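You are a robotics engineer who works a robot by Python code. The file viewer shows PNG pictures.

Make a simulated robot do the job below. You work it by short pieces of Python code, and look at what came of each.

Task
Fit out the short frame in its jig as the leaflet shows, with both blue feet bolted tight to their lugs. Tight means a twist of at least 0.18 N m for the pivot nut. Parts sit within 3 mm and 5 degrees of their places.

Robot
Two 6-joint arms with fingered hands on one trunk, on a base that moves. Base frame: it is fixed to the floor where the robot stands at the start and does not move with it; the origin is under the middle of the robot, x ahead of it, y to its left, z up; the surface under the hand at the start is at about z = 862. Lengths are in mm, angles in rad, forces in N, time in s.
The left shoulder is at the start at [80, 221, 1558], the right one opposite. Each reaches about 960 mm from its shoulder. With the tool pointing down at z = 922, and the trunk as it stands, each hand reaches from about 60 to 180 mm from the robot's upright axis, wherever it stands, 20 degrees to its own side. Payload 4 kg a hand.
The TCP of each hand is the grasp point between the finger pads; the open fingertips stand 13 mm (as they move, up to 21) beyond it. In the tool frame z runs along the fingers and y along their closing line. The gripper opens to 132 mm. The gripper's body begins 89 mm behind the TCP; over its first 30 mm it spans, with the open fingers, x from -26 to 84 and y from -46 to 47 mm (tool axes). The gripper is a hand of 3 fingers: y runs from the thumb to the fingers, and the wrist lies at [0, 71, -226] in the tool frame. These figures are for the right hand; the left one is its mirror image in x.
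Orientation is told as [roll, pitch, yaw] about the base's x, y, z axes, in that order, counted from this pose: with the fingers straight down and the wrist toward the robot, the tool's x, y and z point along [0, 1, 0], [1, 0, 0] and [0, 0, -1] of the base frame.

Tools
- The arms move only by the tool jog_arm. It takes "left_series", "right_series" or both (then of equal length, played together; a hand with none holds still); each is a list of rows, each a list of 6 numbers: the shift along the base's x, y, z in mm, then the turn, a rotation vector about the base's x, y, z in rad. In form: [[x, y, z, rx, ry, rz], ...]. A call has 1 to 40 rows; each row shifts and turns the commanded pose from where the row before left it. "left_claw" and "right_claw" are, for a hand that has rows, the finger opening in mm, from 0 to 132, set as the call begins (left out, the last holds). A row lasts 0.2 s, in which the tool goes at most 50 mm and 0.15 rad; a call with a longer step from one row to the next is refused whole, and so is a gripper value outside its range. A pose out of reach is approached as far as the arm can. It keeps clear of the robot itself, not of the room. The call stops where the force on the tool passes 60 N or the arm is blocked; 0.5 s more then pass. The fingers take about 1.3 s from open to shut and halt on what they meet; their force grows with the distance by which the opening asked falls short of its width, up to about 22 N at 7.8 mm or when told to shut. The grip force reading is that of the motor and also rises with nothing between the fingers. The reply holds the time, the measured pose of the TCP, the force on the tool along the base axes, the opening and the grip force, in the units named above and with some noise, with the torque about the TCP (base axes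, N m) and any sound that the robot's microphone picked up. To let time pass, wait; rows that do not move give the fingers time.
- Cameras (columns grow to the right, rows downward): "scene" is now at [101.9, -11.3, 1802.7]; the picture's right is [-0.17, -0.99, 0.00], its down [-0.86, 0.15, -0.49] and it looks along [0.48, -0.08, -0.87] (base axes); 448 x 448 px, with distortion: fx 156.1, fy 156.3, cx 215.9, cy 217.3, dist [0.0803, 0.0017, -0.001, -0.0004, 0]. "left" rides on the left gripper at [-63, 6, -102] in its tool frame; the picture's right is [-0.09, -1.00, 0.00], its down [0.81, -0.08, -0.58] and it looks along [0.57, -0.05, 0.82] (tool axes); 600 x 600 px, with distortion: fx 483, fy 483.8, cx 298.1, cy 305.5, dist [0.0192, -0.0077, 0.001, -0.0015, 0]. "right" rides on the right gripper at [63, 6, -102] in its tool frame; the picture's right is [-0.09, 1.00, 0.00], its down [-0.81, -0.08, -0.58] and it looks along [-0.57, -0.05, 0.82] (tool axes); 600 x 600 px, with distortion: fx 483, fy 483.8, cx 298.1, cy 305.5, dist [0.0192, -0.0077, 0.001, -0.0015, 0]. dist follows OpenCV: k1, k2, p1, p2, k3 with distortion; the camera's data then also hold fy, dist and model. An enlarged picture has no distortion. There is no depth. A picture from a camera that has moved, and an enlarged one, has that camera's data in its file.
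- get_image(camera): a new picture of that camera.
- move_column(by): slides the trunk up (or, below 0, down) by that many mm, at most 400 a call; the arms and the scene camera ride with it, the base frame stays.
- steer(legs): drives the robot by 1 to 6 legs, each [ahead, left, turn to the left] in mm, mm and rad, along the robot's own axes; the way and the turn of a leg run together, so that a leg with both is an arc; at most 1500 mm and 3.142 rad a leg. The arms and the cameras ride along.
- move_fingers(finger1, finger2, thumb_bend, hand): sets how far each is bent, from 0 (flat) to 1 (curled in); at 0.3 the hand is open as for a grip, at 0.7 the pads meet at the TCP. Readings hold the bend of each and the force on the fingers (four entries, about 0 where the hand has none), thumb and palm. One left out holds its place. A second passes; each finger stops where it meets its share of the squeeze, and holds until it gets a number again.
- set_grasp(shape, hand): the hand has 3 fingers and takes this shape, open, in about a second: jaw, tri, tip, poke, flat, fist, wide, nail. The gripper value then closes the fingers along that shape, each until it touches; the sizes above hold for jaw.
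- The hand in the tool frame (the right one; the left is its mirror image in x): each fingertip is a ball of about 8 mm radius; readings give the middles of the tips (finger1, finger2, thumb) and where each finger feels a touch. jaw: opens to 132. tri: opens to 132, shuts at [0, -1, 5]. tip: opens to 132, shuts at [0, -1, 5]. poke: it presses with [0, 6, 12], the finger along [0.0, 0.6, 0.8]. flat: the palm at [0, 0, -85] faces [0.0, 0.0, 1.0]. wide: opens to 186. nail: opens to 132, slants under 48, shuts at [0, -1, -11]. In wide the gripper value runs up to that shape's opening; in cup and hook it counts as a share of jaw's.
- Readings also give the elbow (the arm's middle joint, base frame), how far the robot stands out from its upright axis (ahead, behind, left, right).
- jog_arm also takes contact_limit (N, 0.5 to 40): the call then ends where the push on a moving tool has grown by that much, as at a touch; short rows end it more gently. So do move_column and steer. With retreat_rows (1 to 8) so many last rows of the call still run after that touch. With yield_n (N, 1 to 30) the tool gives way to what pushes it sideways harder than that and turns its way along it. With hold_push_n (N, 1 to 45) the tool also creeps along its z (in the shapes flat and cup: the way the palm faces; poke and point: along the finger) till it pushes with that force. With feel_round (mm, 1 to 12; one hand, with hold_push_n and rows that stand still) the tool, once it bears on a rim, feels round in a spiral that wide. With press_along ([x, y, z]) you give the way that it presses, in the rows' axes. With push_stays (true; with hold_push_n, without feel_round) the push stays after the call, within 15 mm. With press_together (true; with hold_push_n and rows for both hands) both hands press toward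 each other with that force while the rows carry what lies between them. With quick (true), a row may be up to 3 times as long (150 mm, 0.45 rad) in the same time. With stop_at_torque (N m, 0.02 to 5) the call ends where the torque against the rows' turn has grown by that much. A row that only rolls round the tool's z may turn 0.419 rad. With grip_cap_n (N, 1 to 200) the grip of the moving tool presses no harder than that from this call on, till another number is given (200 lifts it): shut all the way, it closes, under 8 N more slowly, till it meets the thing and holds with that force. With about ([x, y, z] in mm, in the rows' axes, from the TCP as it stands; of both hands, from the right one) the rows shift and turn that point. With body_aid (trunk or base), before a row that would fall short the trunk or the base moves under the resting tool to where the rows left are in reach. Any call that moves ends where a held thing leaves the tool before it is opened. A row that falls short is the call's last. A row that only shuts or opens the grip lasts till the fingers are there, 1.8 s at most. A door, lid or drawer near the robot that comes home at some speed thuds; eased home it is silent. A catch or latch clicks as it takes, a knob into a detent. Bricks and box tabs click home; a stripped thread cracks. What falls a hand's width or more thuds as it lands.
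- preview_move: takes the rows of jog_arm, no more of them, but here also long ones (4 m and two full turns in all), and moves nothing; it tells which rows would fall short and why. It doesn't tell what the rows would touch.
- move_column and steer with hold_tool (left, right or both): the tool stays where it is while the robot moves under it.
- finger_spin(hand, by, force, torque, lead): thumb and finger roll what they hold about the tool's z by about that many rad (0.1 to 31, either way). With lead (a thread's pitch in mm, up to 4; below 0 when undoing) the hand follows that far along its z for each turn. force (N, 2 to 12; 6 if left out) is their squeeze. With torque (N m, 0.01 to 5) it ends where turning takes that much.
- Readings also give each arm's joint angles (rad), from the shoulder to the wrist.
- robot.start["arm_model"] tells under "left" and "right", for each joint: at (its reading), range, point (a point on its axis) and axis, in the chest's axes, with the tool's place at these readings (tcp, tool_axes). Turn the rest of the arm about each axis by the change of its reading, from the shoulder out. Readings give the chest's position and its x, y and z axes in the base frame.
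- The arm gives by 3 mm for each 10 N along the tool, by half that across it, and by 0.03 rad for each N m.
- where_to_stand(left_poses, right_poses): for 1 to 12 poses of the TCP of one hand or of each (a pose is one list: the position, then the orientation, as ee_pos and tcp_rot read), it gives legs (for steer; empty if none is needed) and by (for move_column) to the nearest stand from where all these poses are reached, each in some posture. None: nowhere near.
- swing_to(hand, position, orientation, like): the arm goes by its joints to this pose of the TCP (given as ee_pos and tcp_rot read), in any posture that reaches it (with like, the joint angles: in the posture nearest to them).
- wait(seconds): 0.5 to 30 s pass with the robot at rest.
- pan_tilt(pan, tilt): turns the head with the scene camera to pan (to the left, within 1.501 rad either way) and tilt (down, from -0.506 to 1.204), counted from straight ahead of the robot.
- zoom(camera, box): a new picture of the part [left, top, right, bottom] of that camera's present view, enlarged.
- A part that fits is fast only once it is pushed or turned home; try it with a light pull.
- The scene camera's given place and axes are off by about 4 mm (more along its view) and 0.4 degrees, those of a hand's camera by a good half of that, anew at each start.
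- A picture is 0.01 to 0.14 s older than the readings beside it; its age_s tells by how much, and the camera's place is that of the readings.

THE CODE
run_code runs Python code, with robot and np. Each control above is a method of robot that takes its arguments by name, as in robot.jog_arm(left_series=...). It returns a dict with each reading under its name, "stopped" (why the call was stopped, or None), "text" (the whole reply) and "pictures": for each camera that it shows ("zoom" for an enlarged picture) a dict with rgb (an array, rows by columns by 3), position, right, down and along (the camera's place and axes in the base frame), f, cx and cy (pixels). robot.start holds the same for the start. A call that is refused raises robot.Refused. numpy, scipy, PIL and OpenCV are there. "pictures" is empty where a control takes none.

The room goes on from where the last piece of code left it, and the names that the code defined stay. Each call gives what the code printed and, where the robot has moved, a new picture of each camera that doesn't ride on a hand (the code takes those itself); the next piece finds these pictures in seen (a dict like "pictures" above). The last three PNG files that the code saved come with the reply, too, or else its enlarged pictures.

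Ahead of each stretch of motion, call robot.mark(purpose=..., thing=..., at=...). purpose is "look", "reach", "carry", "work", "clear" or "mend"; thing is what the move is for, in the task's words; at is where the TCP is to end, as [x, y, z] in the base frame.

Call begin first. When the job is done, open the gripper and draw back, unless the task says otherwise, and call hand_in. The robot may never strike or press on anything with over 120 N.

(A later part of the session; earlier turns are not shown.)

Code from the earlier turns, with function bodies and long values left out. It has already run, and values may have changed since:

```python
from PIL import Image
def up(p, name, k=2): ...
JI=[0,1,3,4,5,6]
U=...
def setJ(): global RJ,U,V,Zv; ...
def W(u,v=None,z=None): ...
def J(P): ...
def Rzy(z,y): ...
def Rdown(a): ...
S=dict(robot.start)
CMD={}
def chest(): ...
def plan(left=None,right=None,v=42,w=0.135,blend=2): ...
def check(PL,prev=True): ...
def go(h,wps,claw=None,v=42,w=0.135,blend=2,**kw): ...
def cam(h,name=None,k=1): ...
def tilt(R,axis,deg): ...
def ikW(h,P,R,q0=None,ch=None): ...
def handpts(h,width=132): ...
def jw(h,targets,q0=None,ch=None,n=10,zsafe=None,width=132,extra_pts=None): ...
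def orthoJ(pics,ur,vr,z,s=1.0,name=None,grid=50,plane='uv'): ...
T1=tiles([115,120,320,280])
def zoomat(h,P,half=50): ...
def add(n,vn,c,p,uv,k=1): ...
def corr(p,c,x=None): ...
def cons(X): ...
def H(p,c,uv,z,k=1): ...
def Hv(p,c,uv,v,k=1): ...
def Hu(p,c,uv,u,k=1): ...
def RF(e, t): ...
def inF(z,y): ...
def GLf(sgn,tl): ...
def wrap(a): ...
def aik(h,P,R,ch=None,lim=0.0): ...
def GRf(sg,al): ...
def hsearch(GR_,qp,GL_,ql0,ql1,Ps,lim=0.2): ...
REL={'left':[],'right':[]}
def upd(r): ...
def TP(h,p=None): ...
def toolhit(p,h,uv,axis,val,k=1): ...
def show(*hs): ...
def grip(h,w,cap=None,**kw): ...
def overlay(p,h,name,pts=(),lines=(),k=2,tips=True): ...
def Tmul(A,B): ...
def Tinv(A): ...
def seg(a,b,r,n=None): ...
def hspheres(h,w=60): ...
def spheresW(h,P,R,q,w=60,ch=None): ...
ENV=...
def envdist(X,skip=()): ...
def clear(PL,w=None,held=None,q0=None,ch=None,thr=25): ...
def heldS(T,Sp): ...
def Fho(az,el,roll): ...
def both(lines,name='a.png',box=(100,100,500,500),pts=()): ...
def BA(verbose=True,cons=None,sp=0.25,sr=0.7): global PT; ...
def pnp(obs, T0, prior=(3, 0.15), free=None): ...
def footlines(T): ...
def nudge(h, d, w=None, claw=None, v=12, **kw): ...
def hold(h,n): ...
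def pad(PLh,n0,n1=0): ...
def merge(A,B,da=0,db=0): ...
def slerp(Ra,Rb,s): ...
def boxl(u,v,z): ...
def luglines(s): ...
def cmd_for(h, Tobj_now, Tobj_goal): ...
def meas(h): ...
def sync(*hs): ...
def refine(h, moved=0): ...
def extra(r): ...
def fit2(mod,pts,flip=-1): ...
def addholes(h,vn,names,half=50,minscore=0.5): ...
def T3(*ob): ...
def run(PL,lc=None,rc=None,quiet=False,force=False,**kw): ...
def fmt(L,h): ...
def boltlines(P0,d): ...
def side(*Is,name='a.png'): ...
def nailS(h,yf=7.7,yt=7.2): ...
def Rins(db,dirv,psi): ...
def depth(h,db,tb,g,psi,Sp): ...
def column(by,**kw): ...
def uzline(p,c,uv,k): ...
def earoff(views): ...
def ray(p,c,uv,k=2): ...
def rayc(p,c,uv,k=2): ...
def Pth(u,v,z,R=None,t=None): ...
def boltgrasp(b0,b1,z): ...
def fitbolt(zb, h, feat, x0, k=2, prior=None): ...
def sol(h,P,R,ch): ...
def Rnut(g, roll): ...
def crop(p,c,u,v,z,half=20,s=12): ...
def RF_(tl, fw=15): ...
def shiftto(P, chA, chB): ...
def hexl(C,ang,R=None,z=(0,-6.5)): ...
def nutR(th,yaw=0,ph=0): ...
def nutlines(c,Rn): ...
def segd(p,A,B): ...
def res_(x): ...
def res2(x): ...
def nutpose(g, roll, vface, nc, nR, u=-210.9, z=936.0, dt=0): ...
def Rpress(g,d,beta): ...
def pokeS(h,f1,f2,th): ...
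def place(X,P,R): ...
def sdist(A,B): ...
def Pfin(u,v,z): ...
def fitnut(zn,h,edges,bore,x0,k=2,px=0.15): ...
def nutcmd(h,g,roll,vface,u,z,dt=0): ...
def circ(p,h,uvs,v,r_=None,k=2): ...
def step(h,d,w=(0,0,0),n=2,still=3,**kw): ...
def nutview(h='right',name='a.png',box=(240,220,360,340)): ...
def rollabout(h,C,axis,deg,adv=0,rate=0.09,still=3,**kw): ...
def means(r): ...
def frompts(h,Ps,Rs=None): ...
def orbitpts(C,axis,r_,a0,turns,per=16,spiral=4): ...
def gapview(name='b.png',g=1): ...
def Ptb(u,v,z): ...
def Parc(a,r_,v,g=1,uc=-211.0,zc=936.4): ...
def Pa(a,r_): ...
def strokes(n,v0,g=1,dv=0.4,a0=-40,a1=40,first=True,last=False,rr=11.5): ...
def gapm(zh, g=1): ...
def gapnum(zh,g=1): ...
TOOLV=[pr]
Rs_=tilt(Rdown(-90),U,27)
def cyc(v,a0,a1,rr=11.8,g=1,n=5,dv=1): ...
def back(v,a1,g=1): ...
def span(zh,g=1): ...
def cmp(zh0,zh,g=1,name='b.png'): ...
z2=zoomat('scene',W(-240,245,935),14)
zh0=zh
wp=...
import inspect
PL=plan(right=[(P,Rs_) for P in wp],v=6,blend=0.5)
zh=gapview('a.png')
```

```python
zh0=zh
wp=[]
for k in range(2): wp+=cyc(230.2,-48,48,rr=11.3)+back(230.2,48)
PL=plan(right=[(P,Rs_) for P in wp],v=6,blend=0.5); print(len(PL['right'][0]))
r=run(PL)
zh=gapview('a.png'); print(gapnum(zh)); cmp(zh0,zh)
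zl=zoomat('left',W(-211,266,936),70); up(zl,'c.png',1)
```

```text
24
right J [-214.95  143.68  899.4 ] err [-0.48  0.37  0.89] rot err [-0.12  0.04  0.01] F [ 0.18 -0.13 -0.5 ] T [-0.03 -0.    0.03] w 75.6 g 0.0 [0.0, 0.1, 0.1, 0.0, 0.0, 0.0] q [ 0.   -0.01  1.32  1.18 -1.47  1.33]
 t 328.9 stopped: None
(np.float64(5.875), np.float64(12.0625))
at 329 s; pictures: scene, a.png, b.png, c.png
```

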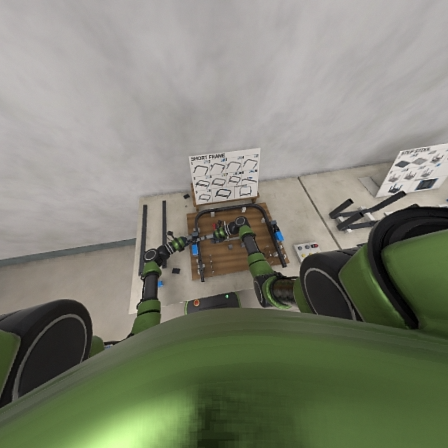

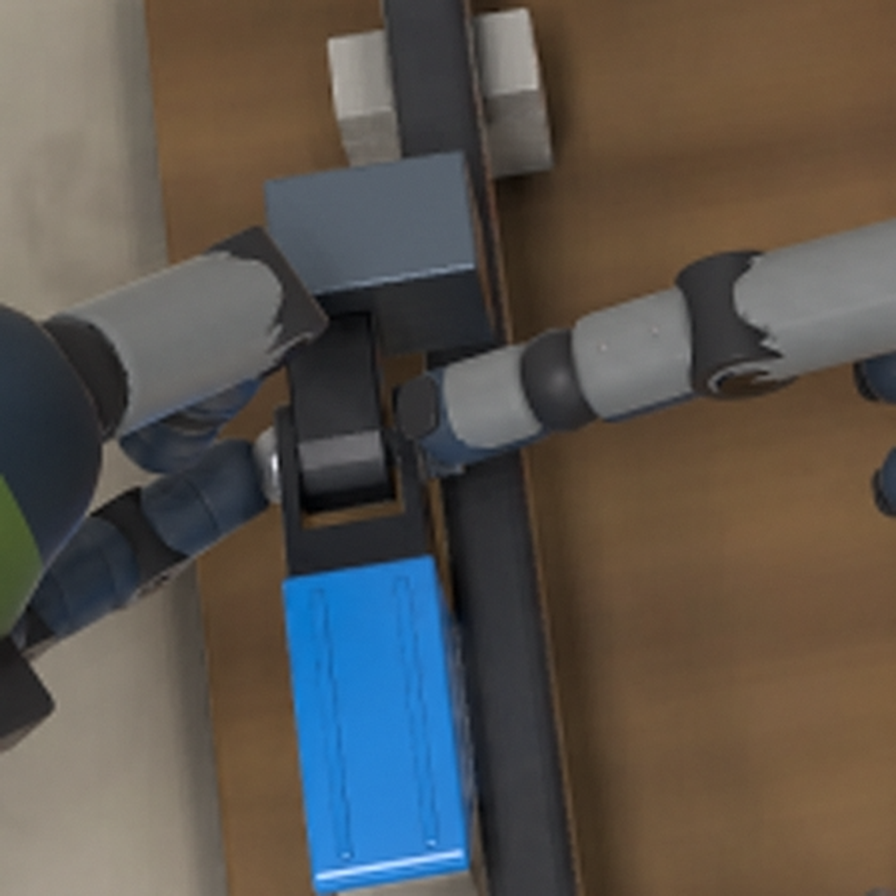

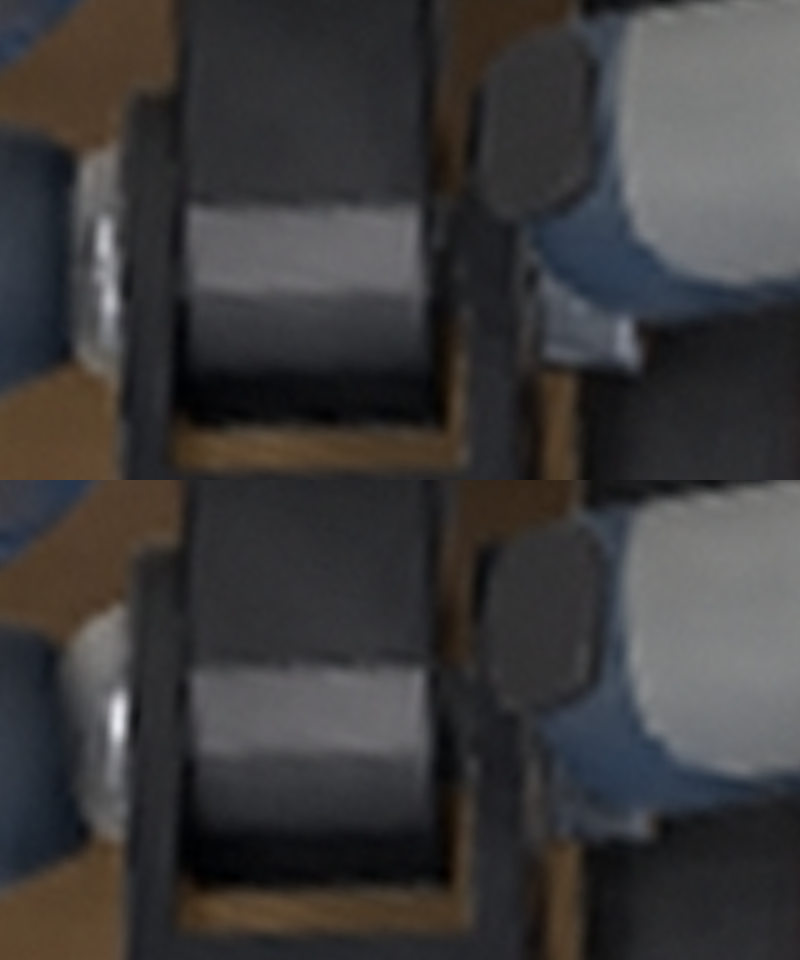

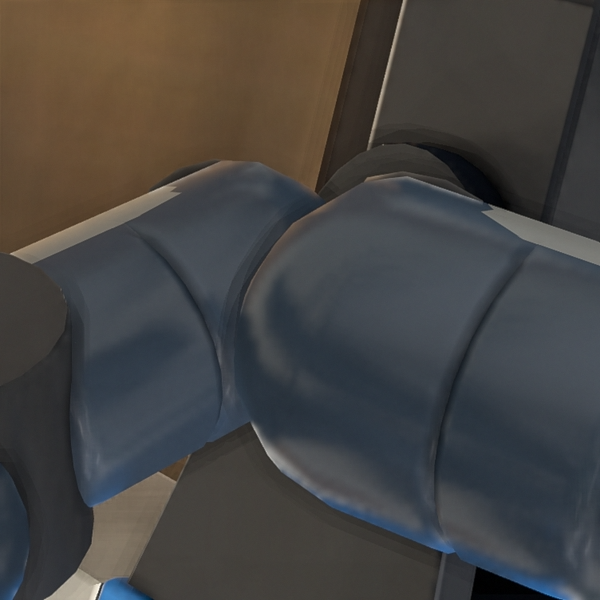

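```python
print(type(TOOLV), TOOLV.keys() if isinstance(TOOLV,dict) else len(TOOLV))
I=orthoJ([corr(p,'scene') for p in T1],(-300,-60),(-130,150),876,s=3.5,grid=20,name='a.png')
tv=TOOLV if isinstance(TOOLV,dict) and 'rgb' in TOOLV else None
if tv is not None: up(tv,'b.png',2 if tv['rgb'].shape[0]<500 else 1)
z=robot.zoom(camera='scene',box=[230,148,262,180])['pictures']['zoom']; up(z,'c.png',2)
```

```text
<class 'list'> 1
at 329 s; pictures: a.png, c.png
```

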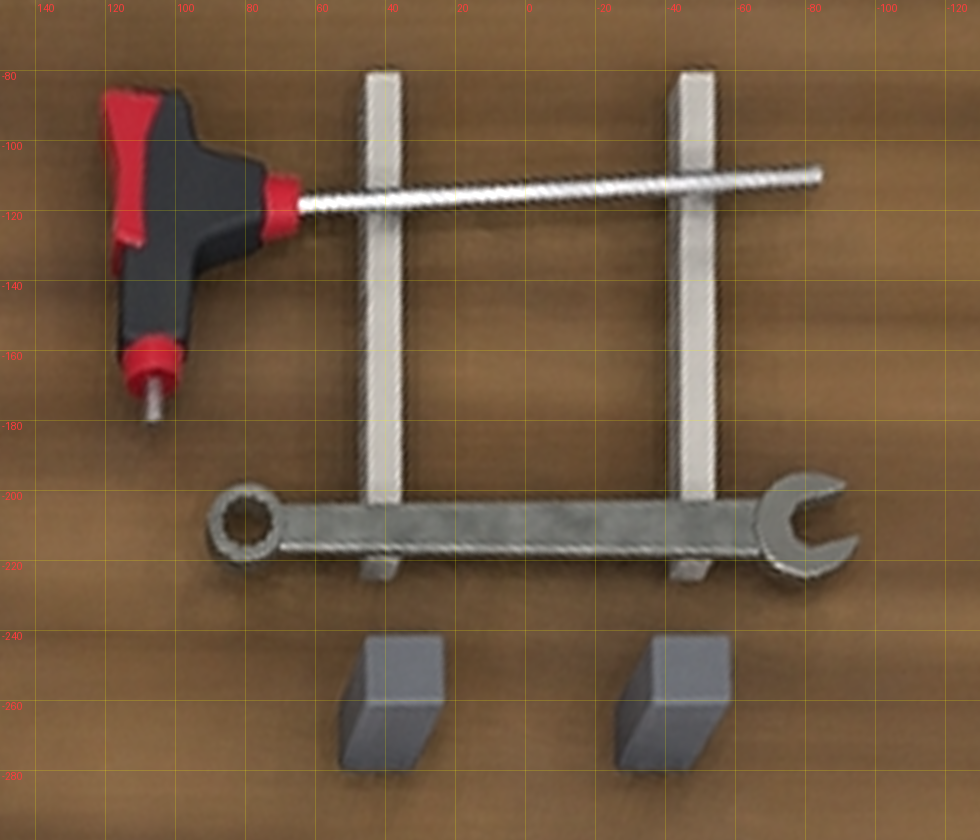

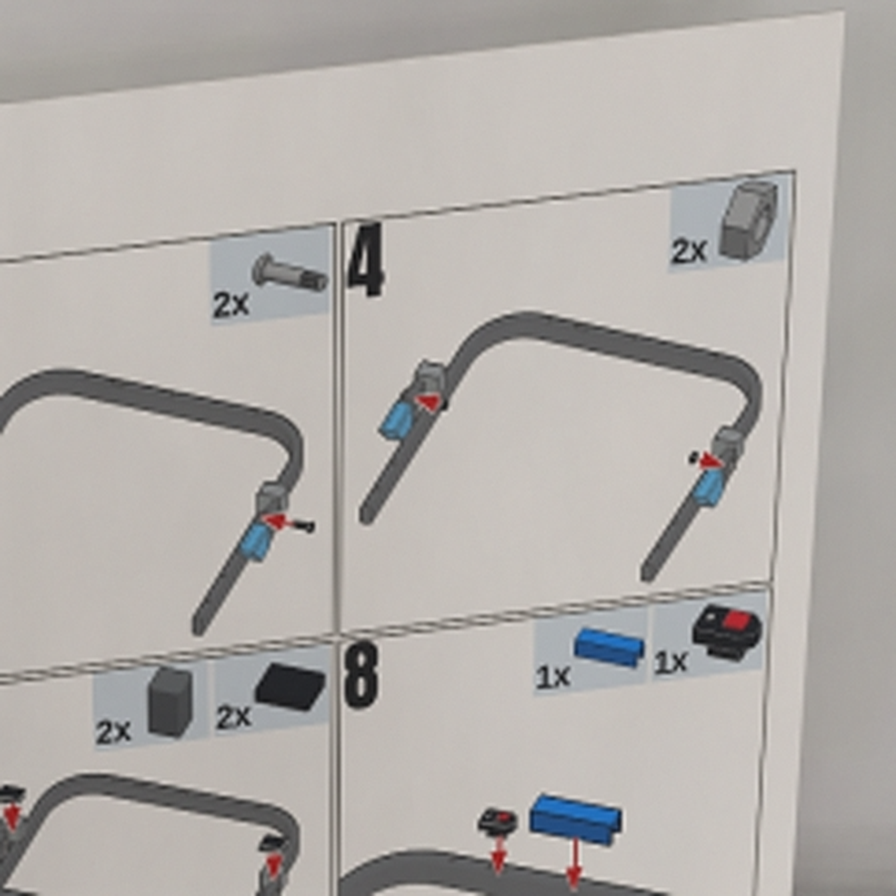

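```python
ch=chest(); print(ch, J(ch[:3]))
for vg in (0,-15,10):
  for lean in (0,-5,-10,-15,-20):
    R=tilt(Rdown(0),V,lean); P=W(-211.5,vg,876.5)-R@np.array([0,0,4.5])
    print(vg,lean,(R[:,2]@RJ).round(2),sol('right',P,R,ch))
for a in (170,180,190,200):
    R=Rdown(a); P=W(-211.5,0,881); print(a,sol('right',P,R,ch))
def wpose(th,L=83,vv=236.5,lean=0):
    R=tilt(tilt(Rzy([0,1,0],[1,0,0]),Zv,lean),V,th); return W(-210.3,vv,936)-R@np.array([-L,0,4.5]),R
for th in(-75,-60,-30,0,30):
    print(th,sol('right',*wpose(th),ch))
up(TOOLV[0],'b.png',2 if TOOLV[0]['rgb'].shape[0]<500 else 1)
print(S['right_joint angles'])
```

```text
(211.1, -37.9, 1569.4, 0.177) [-647.54  199.9  1569.4 ]
0 0 [ 0.  0. -1.] []
0 -5 [ 0.09  0.   -1.  ] []
0 -10 [ 0.17  0.   -0.98] [[-0.05, 0.05, 1.39, 0.03, -1.96, 0.06, 'm0.04']]
0 -15 [ 0.26 -0.   -0.97] [[-0.05, -0.01, 1.46, 0.02, -1.89, 0.06, 'm0.12']]
0 -20 [ 0.34  0.   -0.94] [[-0.06, -0.07, 1.52, 0.02, -1.81, 0.06, 'm0.20']]
-15 0 [ 0.  0. -1.] []
-15 -5 [ 0.09  0.   -1.  ] []
-15 -10 [ 0.17  0.   -0.98] [[-0.01, 0.05, 1.39, 0.01, -1.96, 0.02, 'm0.04']]
-15 -15 [ 0.26 -0.   -0.97] [[-0.01, -0.01, 1.46, 0.01, -1.89, 0.02, 'm0.12']]
-15 -20 [ 0.34  0.   -0.94] [[-0.01, -0.07, 1.52, 0.01, -1.81, 0.02, 'm0.20']]
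10 0 [ 0.  0. -1.] []
10 -5 [ 0.09  0.   -1.  ] []
10 -10 [ 0.17  0.   -0.98] [[-0.08, 0.05, 1.39, 0.04, -1.96, 0.08, 'm0.04']]
10 -15 [ 0.26 -0.   -0.97] [[-0.08, -0.01, 1.46, 0.04, -1.89, 0.09, 'm0.12']]
10 -20 [ 0.34  0.   -0.94] [[-0.09, -0.07, 1.52, 0.03, -1.81, 0.09, 'm0.20']]
170 [[-0.11, -0.21, 1.63, -0.27, -0.76, -2.72, 'm0.28']]
180 []
190 [[-0.03, -0.21, 1.63, 0.14, -0.73, 2.93, 'm0.08']]
200 [[0.01, -0.21, 1.62, -2.81, 0.78, -0.52, 'm0.05'], [0.01, -0.21, 1.62, 0.33, -0.78, 2.62, 'm0.38']]
-75 [[-0.09, -0.1, 1.27, -2.24, 1.42, 1.52, 'm0.59'], [-0.09, -0.1, 1.27, 0.91, -1.42, -1.62, 'm0.59']]
-60 [[-0.08, -0.05, 1.26, -2.23, 1.62, 1.75, 'm0.39'], [-0.08, -0.05, 1.26, 0.91, -1.62, -1.39, 'm0.39']]
-30 [[-0.07, 0.1, 1.1, -2.11, 1.93, 2.16, 'm0.08'], [-0.07, 0.1, 1.1, 1.03, -1.93, -0.98, 'm0.08']]
0 []
30 []
[0.002, -0.01, 0.0, 1.318, 1.18, -1.47, 1.328]
at 329 s; pictures: b.png
```

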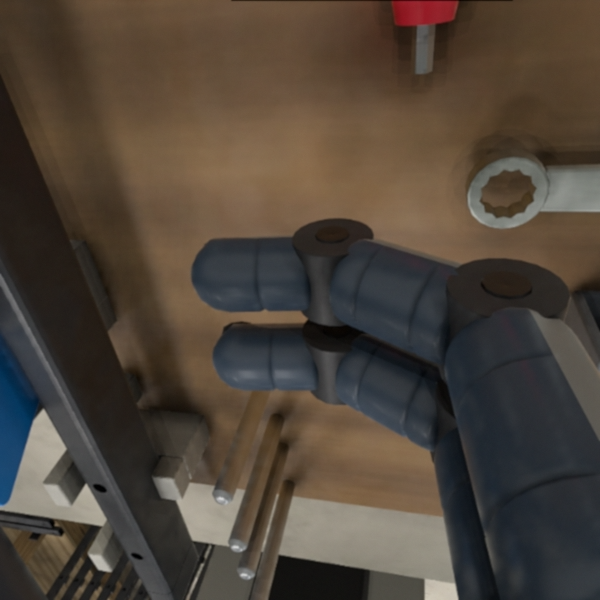

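```python
def wpose2(th,L=83,vv=236.5,lean=0):
    R=tilt(tilt(Rzy([0,1,0],[-1,0,0]),Zv,lean),V,th); return W(-210.3,vv,936)-R@np.array([L,0,4.5]),R
for th in(-75,-60,-30,0,30):
    print(th,sol('right',*wpose2(th),ch))
for vg in (-15,0,15):
  for a in (176,178,180,182):
    for ln in (0,3,6):
        R=tilt(Rdown(a),U,ln); P=W(-211.5,vg,876.5)-R@np.array([0,0,4.5]); s=sol('right',P,R,ch)
        if s: print(vg,a,ln,s)
for dz in (40,80,110):
    c2=(ch[0],ch[1],ch[2]+dz,ch[3]); R=Rdown(0); print(dz,sol('right',W(-211.5,0,881),R,c2),[ (th,sol('right',*wpose(th),c2)[-1:]) for th in(-60,0,30)])
print(robot.start['arm_model']['right'].keys() if isinstance(robot.start['arm_model']['right'],dict) else '')
print([k for k in robot.start.keys()])
```

```text
-75 []
-60 [[-0.1, 0.05, 0.67, -0.83, 1.72, -1.87, 'm0.29'], [-0.1, 0.05, 0.67, 2.31, -1.72, 1.27, 'm0.29']]
-30 [[-0.1, -0.11, 1.1, -0.85, 1.21, -1.26, 'm0.79'], [-0.1, -0.11, 1.1, 2.29, -1.21, 1.88, 'm0.57']]
0 [[-0.09, -0.12, 1.26, -1.18, 0.86, -0.56, 'm1.04'], [-0.09, -0.12, 1.26, 1.96, -0.86, 2.58, 'm0.43']]
30 [[-0.08, -0.01, 1.23, -1.7, 0.81, 0.25, 'm1.14'], [-0.08, -0.01, 1.23, 1.44, -0.81, -2.9, 'm0.11']]
-15 176 0 [[-0.03, -0.22, 1.63, -0.1, -0.73, -2.98, 'm0.02']]
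-15 182 6 [[0.07, -0.21, 1.63, 0.22, -0.73, 2.96, 'm0.04']]
0 176 0 [[-0.09, -0.21, 1.63, -0.15, -0.74, -2.91, 'm0.09']]
0 176 3 [[-0.04, -0.21, 1.63, -0.05, -0.73, -2.98, 'm0.02']]
0 178 0 [[-0.08, -0.21, 1.63, -0.11, -0.73, -2.97, 'm0.03']]
15 176 0 [[-0.14, -0.21, 1.63, -0.2, -0.74, -2.83, 'm0.17']]
15 176 3 [[-0.1, -0.21, 1.63, -0.1, -0.73, -2.9, 'm0.10']]
15 176 6 [[-0.05, -0.21, 1.63, -0.0, -0.72, -2.98, 'm0.03']]
15 178 0 [[-0.13, -0.21, 1.63, -0.16, -0.74, -2.9, 'm0.11']]
15 178 3 [[-0.09, -0.21, 1.63, -0.06, -0.72, -2.97, 'm0.03']]
15 180 0 [[-0.12, -0.21, 1.63, -0.12, -0.73, -2.96, 'm0.04']]
40 [[-0.05, 0.22, 1.02, 0.03, -1.94, 0.05, 'm0.07']] [(-60, [[-0.08, 0.01, 1.05, 0.91, -1.53, -1.51, 'm0.48']]), (0, []), (30, [])]
80 [[-0.05, 0.31, 0.76, 0.03, -1.77, 0.04, 'm0.24']] [(-60, [[-0.08, 0.12, 0.77, 0.93, -1.42, -1.65, 'm0.59']]), (0, []), (30, [])]
110 [[-0.05, 0.45, 0.4, 0.03, -1.55, 0.04, 'm0.36']] [(-60, [[-0.08, 0.31, 0.33, 0.97, -1.28, -1.86, 'm0.30']]), (0, []), (30, [])]
dict_keys(['at', 'range', 'point', 'axis', 'slides', 'tcp', 'tool_axes'])
['stopped', 'text', 'time_s', 'left_ee_pos', 'left_tcp_rot', 'left_contact_force', 'left_torque', 'left_width', 'left_finger_force', 'left_shape', 'left_bend', 'left_finger forces', 'left_fingertips', 'left_joint angles', 'left_elbow', 'right_ee_pos', 'right_tcp_rot', 'right_contact_force', 'right_torque', 'right_width', 'right_finger_force', 'right_shape', 'right_bend', 'right_finger forces', 'right_fingertips', 'right_joint angles', 'right_elbow', 'trunk travel left (down, up)', 'robot x, y, heading', 'stands out', 'chest position', 'chest axes', 'head pan, tilt', 'pictures', 'arm_model']
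at 329 s; pictures: none, as the robot has not moved
```

```python
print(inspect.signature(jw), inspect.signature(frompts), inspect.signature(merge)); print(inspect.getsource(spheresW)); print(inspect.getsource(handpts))
print({k:ENV[k] for k in ('tools','pinsL','footL','earL')})
Rw=Rdown(179); Pw=W(-211.5,15,876.5)-Rw@np.array([0,0,4.5])
P0,R0=CMD['right']
qc=np.array(S['right_joint angles'])
P1=P0+RJ@np.array([0,-35,60.])
q1,_=ikW('right',P1,R0,qc)
wps=[(P1,R0)]+jw('right',[(Pw+Zv*75,Rw,[-0.12,-0.3,1.8,-0.12,-0.8,-2.94])],q0=q1,zsafe=960,n=14)
PL=plan(right=wps,v=45,w=0.145,blend=2); check(PL); clear(PL,w={'right':100})
print(np.round([J(p) for p in PL['right'][1][::3]]))
```

```text
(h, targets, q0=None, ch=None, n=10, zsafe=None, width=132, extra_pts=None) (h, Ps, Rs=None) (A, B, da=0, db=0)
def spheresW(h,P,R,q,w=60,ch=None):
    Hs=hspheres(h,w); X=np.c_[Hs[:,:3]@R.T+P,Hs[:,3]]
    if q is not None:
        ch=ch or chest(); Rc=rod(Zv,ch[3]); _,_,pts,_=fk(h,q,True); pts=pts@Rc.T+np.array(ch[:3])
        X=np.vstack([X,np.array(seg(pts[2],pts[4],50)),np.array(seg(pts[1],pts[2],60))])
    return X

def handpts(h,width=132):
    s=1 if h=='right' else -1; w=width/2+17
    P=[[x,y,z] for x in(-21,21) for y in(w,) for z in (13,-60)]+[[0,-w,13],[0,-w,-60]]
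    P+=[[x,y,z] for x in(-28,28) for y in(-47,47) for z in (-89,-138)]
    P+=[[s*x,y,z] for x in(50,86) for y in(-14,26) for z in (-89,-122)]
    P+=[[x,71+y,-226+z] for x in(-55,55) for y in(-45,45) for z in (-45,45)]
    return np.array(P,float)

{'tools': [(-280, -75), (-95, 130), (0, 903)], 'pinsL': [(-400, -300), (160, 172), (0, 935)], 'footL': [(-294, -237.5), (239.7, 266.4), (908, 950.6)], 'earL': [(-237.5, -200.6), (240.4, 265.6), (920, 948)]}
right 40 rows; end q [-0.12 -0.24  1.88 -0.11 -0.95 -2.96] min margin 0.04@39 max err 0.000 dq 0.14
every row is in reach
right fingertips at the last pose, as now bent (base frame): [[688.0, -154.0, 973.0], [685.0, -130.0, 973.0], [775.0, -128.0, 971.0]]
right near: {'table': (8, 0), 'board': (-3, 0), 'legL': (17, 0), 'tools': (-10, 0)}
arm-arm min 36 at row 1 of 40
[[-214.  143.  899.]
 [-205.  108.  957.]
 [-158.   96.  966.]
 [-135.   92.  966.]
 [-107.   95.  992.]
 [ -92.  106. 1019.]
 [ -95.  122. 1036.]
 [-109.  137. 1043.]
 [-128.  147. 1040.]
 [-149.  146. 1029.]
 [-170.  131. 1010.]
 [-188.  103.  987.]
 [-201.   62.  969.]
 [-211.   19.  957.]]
at 329 s; pictures: scene
```

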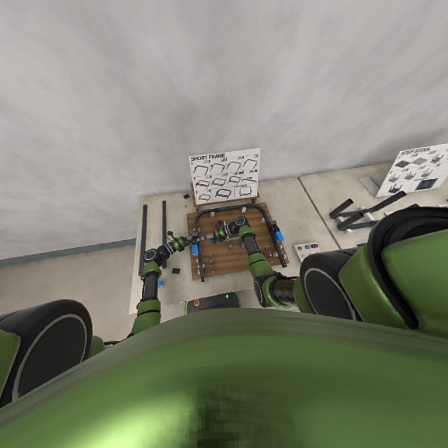

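```python
robot.mark(purpose='reach',thing='wrench',at=Pw.tolist())
r=go('right',[(P0+RJ@np.array([0,-8,25.]),R0),(P1,R0)],v=25,blend=1)
r=upd(robot.set_grasp(shape='jaw',hand='right'))
wps=jw('right',[(Pw+Zv*70,Rw,[-0.12,-0.3,1.8,-0.12,-0.8,-2.94])],zsafe=955,n=14,width=60)
PL=plan(right=wps,v=45,w=0.145,blend=2); clear(PL,w={'right':70})
r=run(PL,rc=36)
pr=cam('right','a.png'); ps=zoomat('scene',W(-211,0,876),26); up(ps,'b.png',2)
```

```text
right J [-214.38  107.56  959.69] err [ 0.03 -0.8   1.09] rot err [ 0.01  0.21 -0.35] F [-0.46 -0.32 -0.1 ] T [-0.03 -0.   -0.02] w 75.6 g 0.1 [0.0, 0.0, 0.0, 0.0, 0.0, 0.0] q [ 0.1  -0.05  1.55  1.16 -1.63  1.46]
 t 330.3 stopped: None
right near: {'tools': (19, 0)}
arm-arm min 46 at row 28 of 41
right J [-199.43   93.58  970.25] err [12.07 78.58 19.25] rot err [37.71  5.92 -8.  ] F [ 0.28 -0.15  0.1 ] T [ 0.01 -0.02  0.01] w 36.0 g 0.0 [0.0, 0.0, 0.0, 0.0, 0.0, 0.0] q [ 0.06 -0.18  1.75  0.58 -0.98 -3.01]
 t 339.4 stopped: None
   > right hand out of reach, approached as far as the arm can: row 15 (row 15: joint 6 at its end (1 is at the shoulder); short by 6.0 mm and 0.052 rad)
SHORT
at 339 s; pictures: scene, a.png, b.png
```

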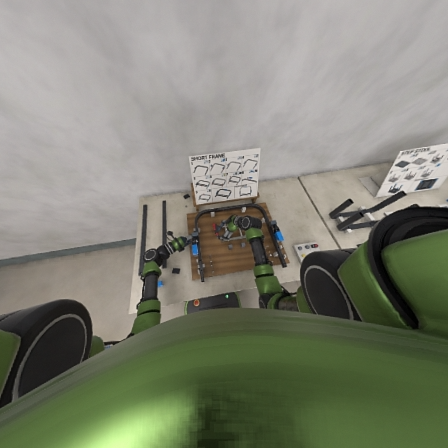

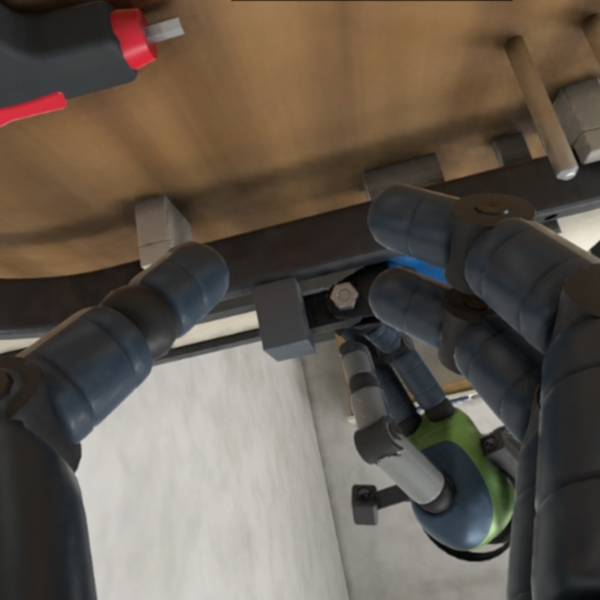

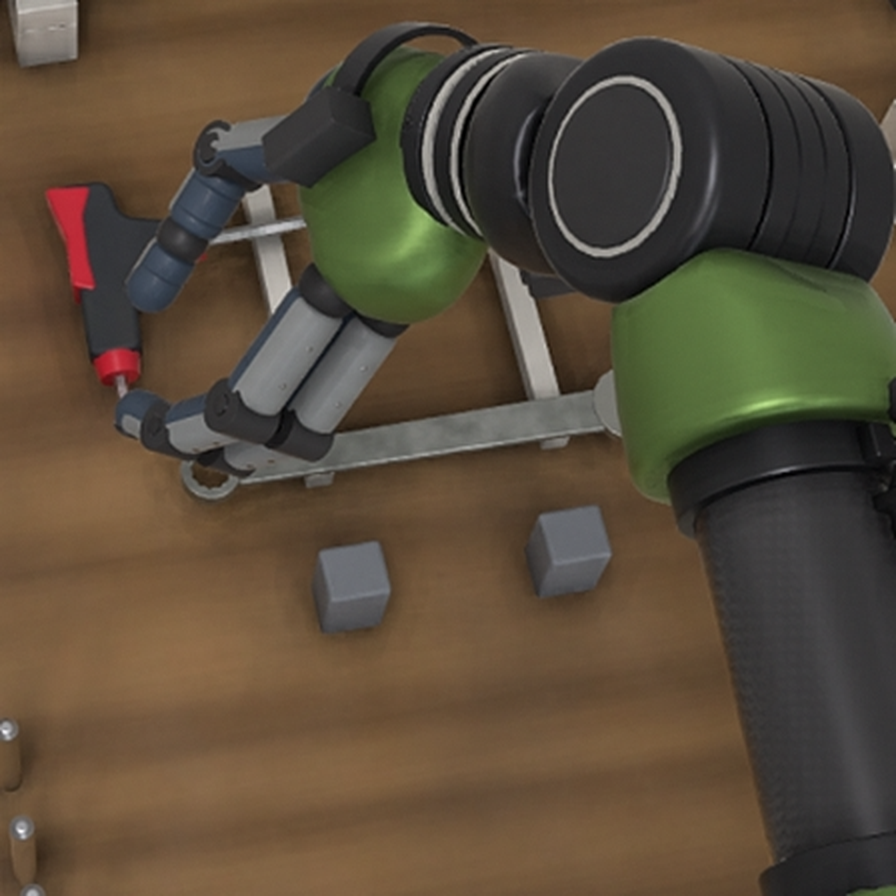

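```python
q=np.array([0.1,-0.05,0,1.55,1.16,-1.63,1.46])
for i in range(0,42,3):
    q,e=ikW('right',PL['right'][1][i],PL['right'][2][i],q); print(i,J(PL['right'][1][i]).round(0),q[JI].round(2),round(e,4))
print(S['right_joint angles'],S['chest position'],S.get('trunk travel left (down, up)'))
zr=zoomat('right',W(-210,233,936),40); up(zr,'a.png',1)
print(S['text'])
```

```text
0 [-215.  108.  959.] [ 0.15 -0.17  1.61  1.28 -1.33  1.63] 0.0
3 [-196.  105.  963.] [ 0.13 -0.12  1.6   1.21 -1.44  1.44] 0.0001
6 [-169.  100.  968.] [ 0.09 -0.05  1.59  1.08 -1.57  1.14] 0.0
9 [-141.   94.  969.] [ 0.06 -0.07  1.61  0.96 -1.52  0.76] 0.0
12 [-125.   96.  974.] [ 0.04 -0.1   1.63  0.84 -1.46  0.36] 0.0
15 [-113.  105.  993.] [ 0.03 -0.12  1.65  0.73 -1.4  -0.01] 0.0
18 [-113.  119. 1008.] [ 0.01 -0.13  1.68  0.63 -1.34 -0.38] 0.0
21 [-126.  135. 1016.] [-0.01 -0.15  1.7   0.52 -1.29 -0.75] 0.0
24 [-146.  145. 1013.] [-0.03 -0.16  1.73  0.42 -1.23 -1.11] 0.0
27 [-168.  147. 1002.] [-0.04 -0.17  1.75  0.32 -1.18 -1.46] 0.0
30 [-185.  136.  991.] [-0.06 -0.18  1.78  0.22 -1.12 -1.81] 0.0
33 [-195.  112.  978.] [-0.08 -0.18  1.82  0.12 -1.07 -2.15] 0.0
36 [-203.   76.  965.] [-0.1  -0.2   1.84  0.02 -1.02 -2.5 ] 0.0
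39 [-209.   31.  954.] [-0.12 -0.22  1.86 -0.08 -0.96 -2.85] 0.0
[0.058, -0.178, 0.0, 1.754, 0.585, -0.976, -3.009] [209.8, -38.0, 1569.2] [-822.0, 18.0]
time_s: 339.4
left_ee_pos: [645.5, 98.9, 964.1]
left_tcp_rot: [-0.317, 0.78, 1.994]
left_contact_force: [-0.5, 6.6, 0.7]
left_torque: [0.21, 0.04, -0.08]
left_width: 44.8
left_finger_force: 3.3
left_shape: fingers
left_bend: [0.3, 0.55, 0.92]
left_finger forces: [0.1, 6.3, 0.0, 0.1, 0.0, 0.1]
left_fingertips: [[-12.2, 73.8, 5.8], [11.9, 33.1, 5.9], [-0.7, 20.2, -16.0]]
left_touch: [-, [13.9, 30.1, 8.7], -]
left_joint angles: [0.061, -0.271, 0.0, 1.562, 1.627, -1.141, 1.07]
left_elbow: [185.7, 176.9, 1197.5]
right_ee_pos: [671.0, -60.9, 971.3]
right_tcp_rot: [-0.66, -0.138, -3.05]
right_contact_force: [0.3, -0.1, 0.1]
right_torque: [0.01, -0.02, 0.01]
right_width: 36.0
right_finger_force: 0.0
right_shape: jaw
right_bend: [0.59, 0.59, 0.59]
right_finger forces: [0.0, 0.0, 0.0, 0.0, 0.0, 0.0]
right_fingertips: [[12.3, 25.7, 5.8], [-11.4, 26.6, 5.6], [-0.4, -26.6, 4.0]]
right_joint angles: [0.058, -0.178, 0.0, 1.754, 0.585, -0.976, -3.009]
right_elbow: [298.7, -245.7, 1193.3]
right hand out of reach, approached as far as the arm can: row 15 (row 15: joint 6 at its end (1 is at the shoulder); short by 6.0 mm and 0.052 rad)
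right joints allow a turn about the tool's z of: [1.92, 0.0]
trunk travel left (down, up): [-822.0, 18.0]
robot x, y, heading: [209.5, -40.8, 0.179]
stands out: [521.0, 290.0, 299.0, 300.0]
chest position: [209.8, -38.0, 1569.2]
chest axes: [[0.9846, 0.1747, -0.0011], [-0.1747, 0.9846, -0.0011], [0.0009, 0.0013, 1.0]]
head pan, tilt: [-0.171, 1.061]
at 339 s; pictures: a.png
```

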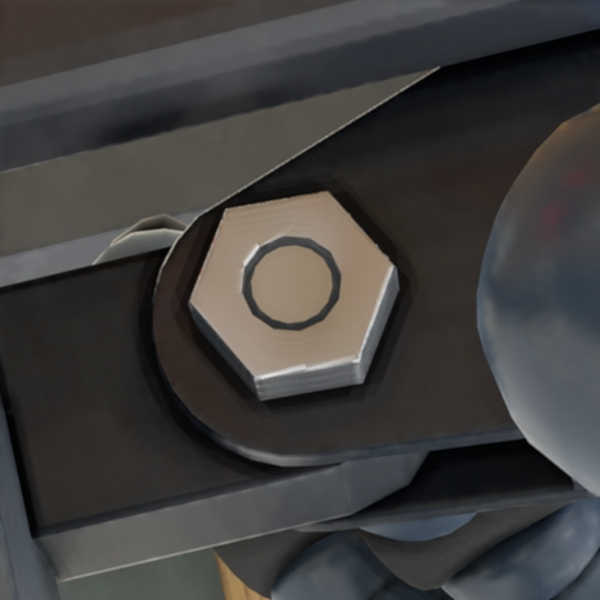

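```python
import types
used=set()
for k,f in list(globals().items()):
    if isinstance(f,types.FunctionType) and f.__globals__ is globals():
        def names(c):
            s=set(c.co_names)
            for x in c.co_consts:
                if isinstance(x,types.CodeType): s|=names(x)
            return s
        used|={n for n in names(f.__code__) if n in globals() and not isinstance(globals()[n],(types.FunctionType,types.ModuleType,type))}
print(sorted(used))
for h in REL: print(h,len(REL[h]),[np.round(x[0]) for x in REL[h][-6:]])
```

```text
['AK', 'CAL', 'CMD', 'ENV', 'FP', 'JI', 'KNOWN', 'KV', 'LASTCAM', 'MD', 'O', 'OBS', 'P', 'PT', 'R', 'R0', 'REL', 'RJ', 'Rp', 'Rq', 'Rs_', 'S', 'TH', 'U', 'V', 'Zv', 'ch', 'ft', 'g', 'nR', 'nc', 'off', 'q', 'ql', 'robot', 'tb_', 'tt', 'x']
left 133 [array([ -64.,    4., -102.]), array([ -64.,    6., -102.]), array([  -5.,   11., -120.]), array([  -4.,    9., -120.]), array([  -5.,   10., -120.]), array([  -4.,    9., -120.])]
right 132 [array([  63.,    6., -101.]), array([  62.,    5., -103.]), array([  17., -101.,  -64.]), array([ 18., -99., -63.]), array([  17., -101.,  -65.]), array([  17., -103.,  -63.])]
at 339 s; pictures: none, as the robot has not moved
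```

```python
R0=np.array([[0,1.,0],[1,0,0],[0,0,-1]])
for h in REL: del REL[h][-4:]
for h in REL: print(h,np.array([x[0] for x in REL[h]]).std(0))
sync('right'); show()
print(sol('right',*CMD['right'],chest()))
NUTV=zr
cs=[(226,208),(329,191),(393,267),(360,361),(255,379),(190,302)]
for vv in (233.0,234.0):
    X=np.array([Hv(zr,'right',c,vv) for c in cs]); c0=X.mean(0); d=X-c0
    print(vv,c0.round(2),np.hypot(d[:,0],d[:,2]).round(2),(np.degrees(np.arctan2(d[:,0],d[:,2]))%60).round(1))
```

```text
left [0.8  0.89 0.91]
right [1.08 1.   0.89]
left J [-198.04  259.27  964.07] err [-1.56  4.27  0.52] rot err [ 0.39  0.08 -0.1 ] F [0.65 6.59 0.7 ] T [ 0.21  0.   -0.08] w 44.8 g 3.3 [0.1, 6.3, 0.0, 0.1, 0.0, 0.1] q [ 0.06 -0.27  1.56  1.63 -1.14  1.07]
right J [-198.54   95.75  970.91] err [ 0.04 -0.82 -0.2 ] rot err [ 0.06  0.04 -0.01] F [ 0.28 -0.15  0.1 ] T [ 0.01 -0.02  0.01] w 36.0 g 0.0 [0.0, 0.0, 0.0, 0.0, 0.0, 0.0] q [ 0.06 -0.18  1.75  0.58 -0.98 -3.01]
 t 339.4 stopped: None
[[0.06, -0.17, 1.74, -2.56, 0.97, 0.13, 'm0.30']]
233.0 [-209.25  233.    935.43] [7.51 7.42 7.25 7.5  7.43 7.36] [33.9 33.9 34.  33.2 33.5 33.8]
234.0 [-209.26  234.    935.12] [7.54 7.45 7.28 7.53 7.46 7.39] [33.9 33.9 34.  33.2 33.5 33.8]
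at 339 s; pictures: none, as the robot has not moved
```

```python
Rw=Rdown(178.5); Pw=W(-211.5,15,876.5)-Rw@np.array([0,0,4.5])
q0_=np.array(S['right_joint angles']); q0_[6]=-2.97
wps=jw('right',[(Pw+Zv*45,Rw,[-0.12,-0.3,1.8,-0.12,-0.8,-2.94])],q0=q0_,n=6,width=60)
PL=plan(right=wps,v=40,w=0.135,blend=1.5); check(PL); clear(PL,w={'right':36})
r=run(PL)
pr=cam('right','a.png'); ps=zoomat('scene',W(-211,0,876),26); up(ps,'b.png',2)
```

```text
right 7 rows; end q [-0.12 -0.23  1.78 -0.13 -0.86 -2.94] min margin 0.01@0 max err 0.000 dq 0.13
every row is in reach
right fingertips at the last pose, as now bent (base frame): [[648.0, -161.0, 921.0], [645.0, -138.0, 921.0], [699.0, -142.0, 922.0]]
right near: {'tools': (9, 7)}
arm-arm min 108 at row 0 of 7
right J [-213.16   13.3   925.68] err [-1.66 -1.7  -0.32] rot err [-0.4  -0.16  0.18] F [ 0.05 -0.31  0.1 ] T [ 0.01 -0.   -0.05] w 36.0 g 0.2 [0.0, 0.0, 0.0, 0.1, 0.1, 0.0] q [-0.13 -0.24  1.8  -0.13 -0.86 -2.94]
 t 341.4 stopped: None
at 341 s; pictures: scene, a.png, b.png
```

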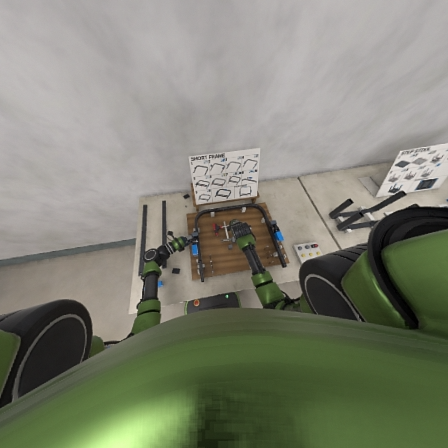

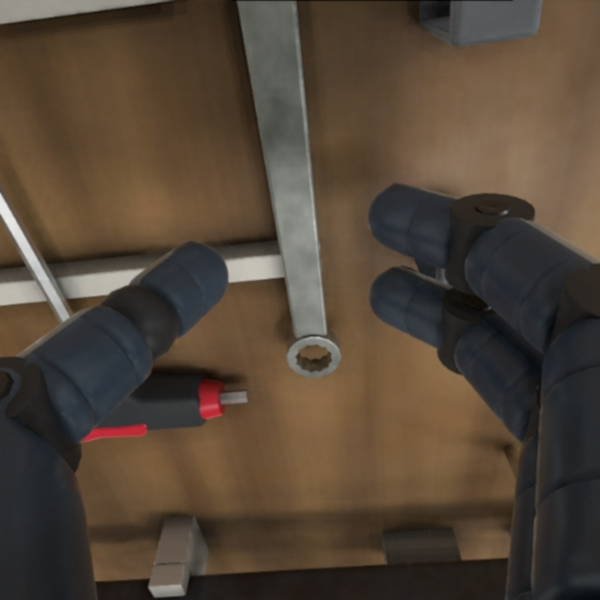

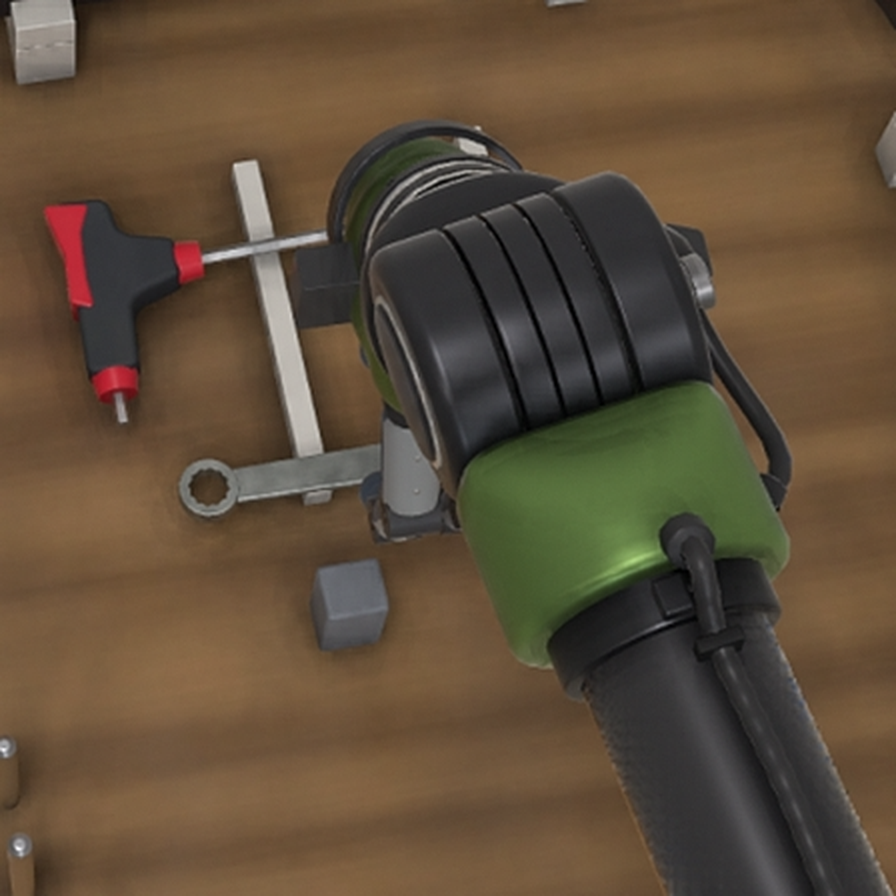

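```python
for z_ in (877.5,878.5,879.5):
    print(z_,[H(pr,'right',c,z_).round(1)[:2] for c in [(237,0),(296,0),(292,335),(326,333)]])
print('ring',H(pr,'right',(314.5,356),880.5))
orthoJ([corr(pr,'right')],(-280,-150),(-40,110),878.5,s=6,grid=10,name='a.png')
print(T3((pr,'right',(314.5,356),1),(ps,'scene',(208.5,488),2)))
```

```text
877.5 [array([-203.7,  -43.1]), array([-219. ,  -41.3]), array([-204.2,   68.6]), array([-217.5,   69.1])]
878.5 [array([-203.8,  -43.1]), array([-219. ,  -41.4]), array([-204.3,   67.8]), array([-217.5,   68.4])]
879.5 [array([-204. ,  -43.1]), array([-219. ,  -41.4]), array([-204.4,   67. ]), array([-217.6,   67.6])]
ring [-212.07   77.8   880.5 ]
(*ob)
(array([-211.4 ,   79.91,  878.42]), [0.58, 0.58])
at 341 s; pictures: a.png
```

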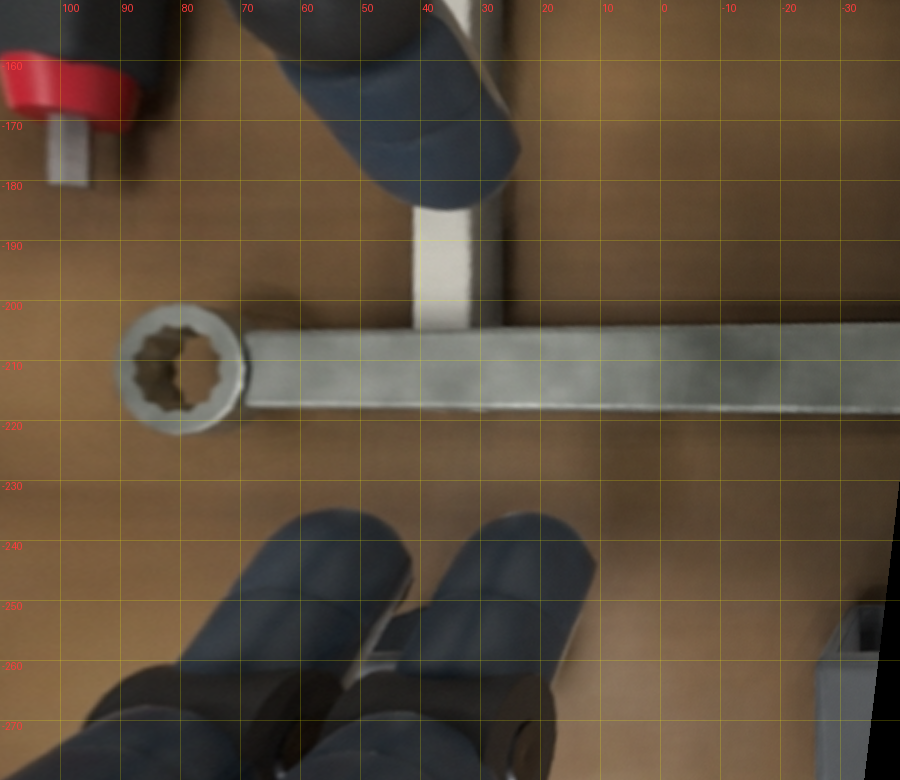

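```python
z1=zoomat('right',W(-212,55,875),80); z2=zoomat('scene',W(-212,55,875),9)
WRV=[z1,z2,pr,ps]
for zz in (870.5,875):
    A=orthoJ([corr(z1,'right')],(-235,-185),(15,100),zz,s=7,grid=10); B=orthoJ([corr(z2,'scene')],(-235,-185),(15,100),zz,s=7,grid=10)
    I=Image.new('RGB',(A.width,A.height*2)); I.paste(A,(0,0)); I.paste(B,(0,A.height)); I.save('a.png' if zz<871 else 'b.png')
up(z1,'c.png',1)
```

```text
at 341 s; pictures: a.png, b.png, c.png
```

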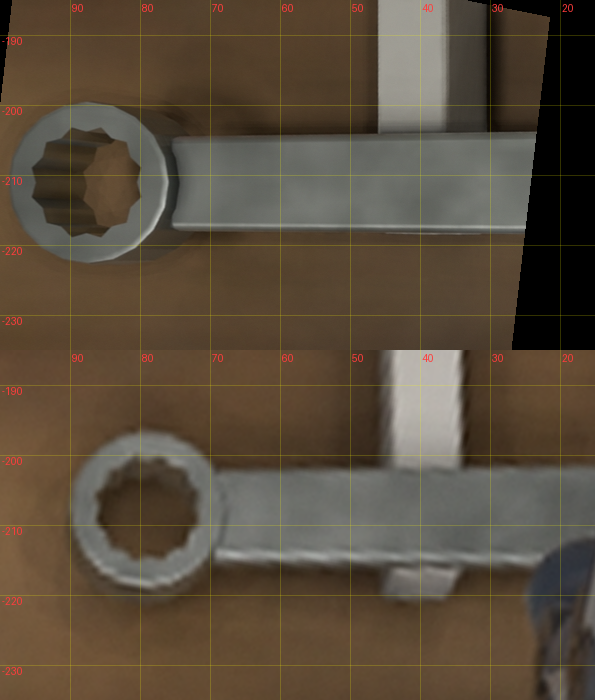

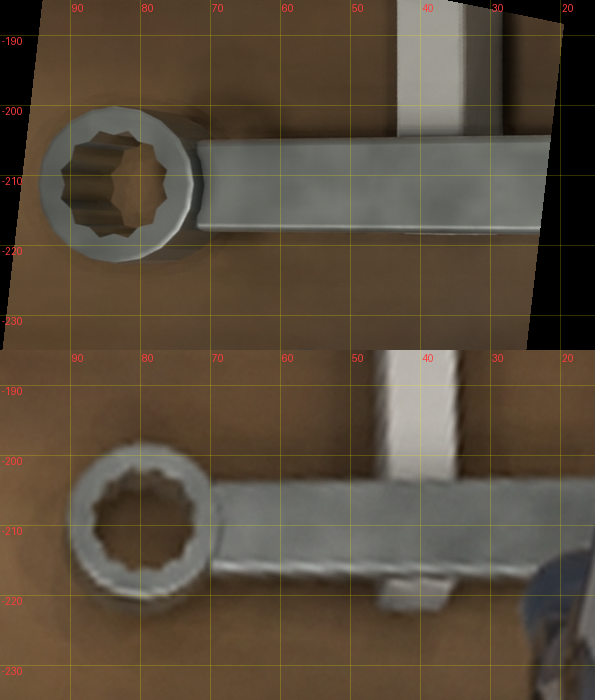

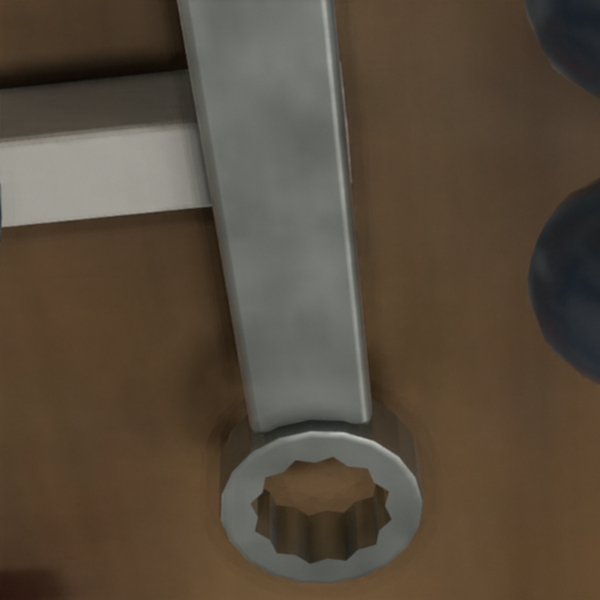

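```python
Rw=Rdown(179); Pw=W(-211.1,13,879.0)
r=go('right',[(Pw+Zv*15,Rw),(Pw,Rw)],claw=26,v=14,blend=1)
e=Pw-meas('right')[0]; print('err',e@RJ)
r=grip('right',0,cap=200); WPICK=TP('right'); print(S['right_touch'])
pr=cam('right','a.png')
```

```text
right J [-211.07   12.83  878.19] err [ 0.03 -0.17 -0.81] rot err [-0.02 -0.04  0.15] F [-0.98 -0.94  0.7 ] T [-0.02  0.    0.03] w 25.3 g 0.1 [0.1, 0.0, 0.0, 0.1, 0.0, 0.0] q [-0.12 -0.21  1.63 -0.13 -0.73 -2.94]
 t 343.2 stopped: None
err [0.28 0.4  0.21]
right J [-211.18   12.93  877.88] err [ 0.09  0.17 -0.99] rot err [-0.04 -0.03  0.07] F [-0.41 -0.03  0.7 ] T [ 0.04 -0.01 -0.01] w 6.8 g 22.4 [0.0, 0.2, 0.0, 0.1, 0.0, 0.0] q [-0.12 -0.21  1.63 -0.13 -0.73 -2.94]
 t 344.4 stopped: None
   > left_mean force: [-0.88, 5.88, 0.73]
   > right_mean force: [-0.07, -0.04, 0.19]
   tips [[12.6, 5.0, 1.8], [-12.4, 5.3, 2.3], [-0.4, -1.1, -2.0]]
[None, None, [-6.2, -102.9, -8.9]]
at 344 s; pictures: scene, a.png
```

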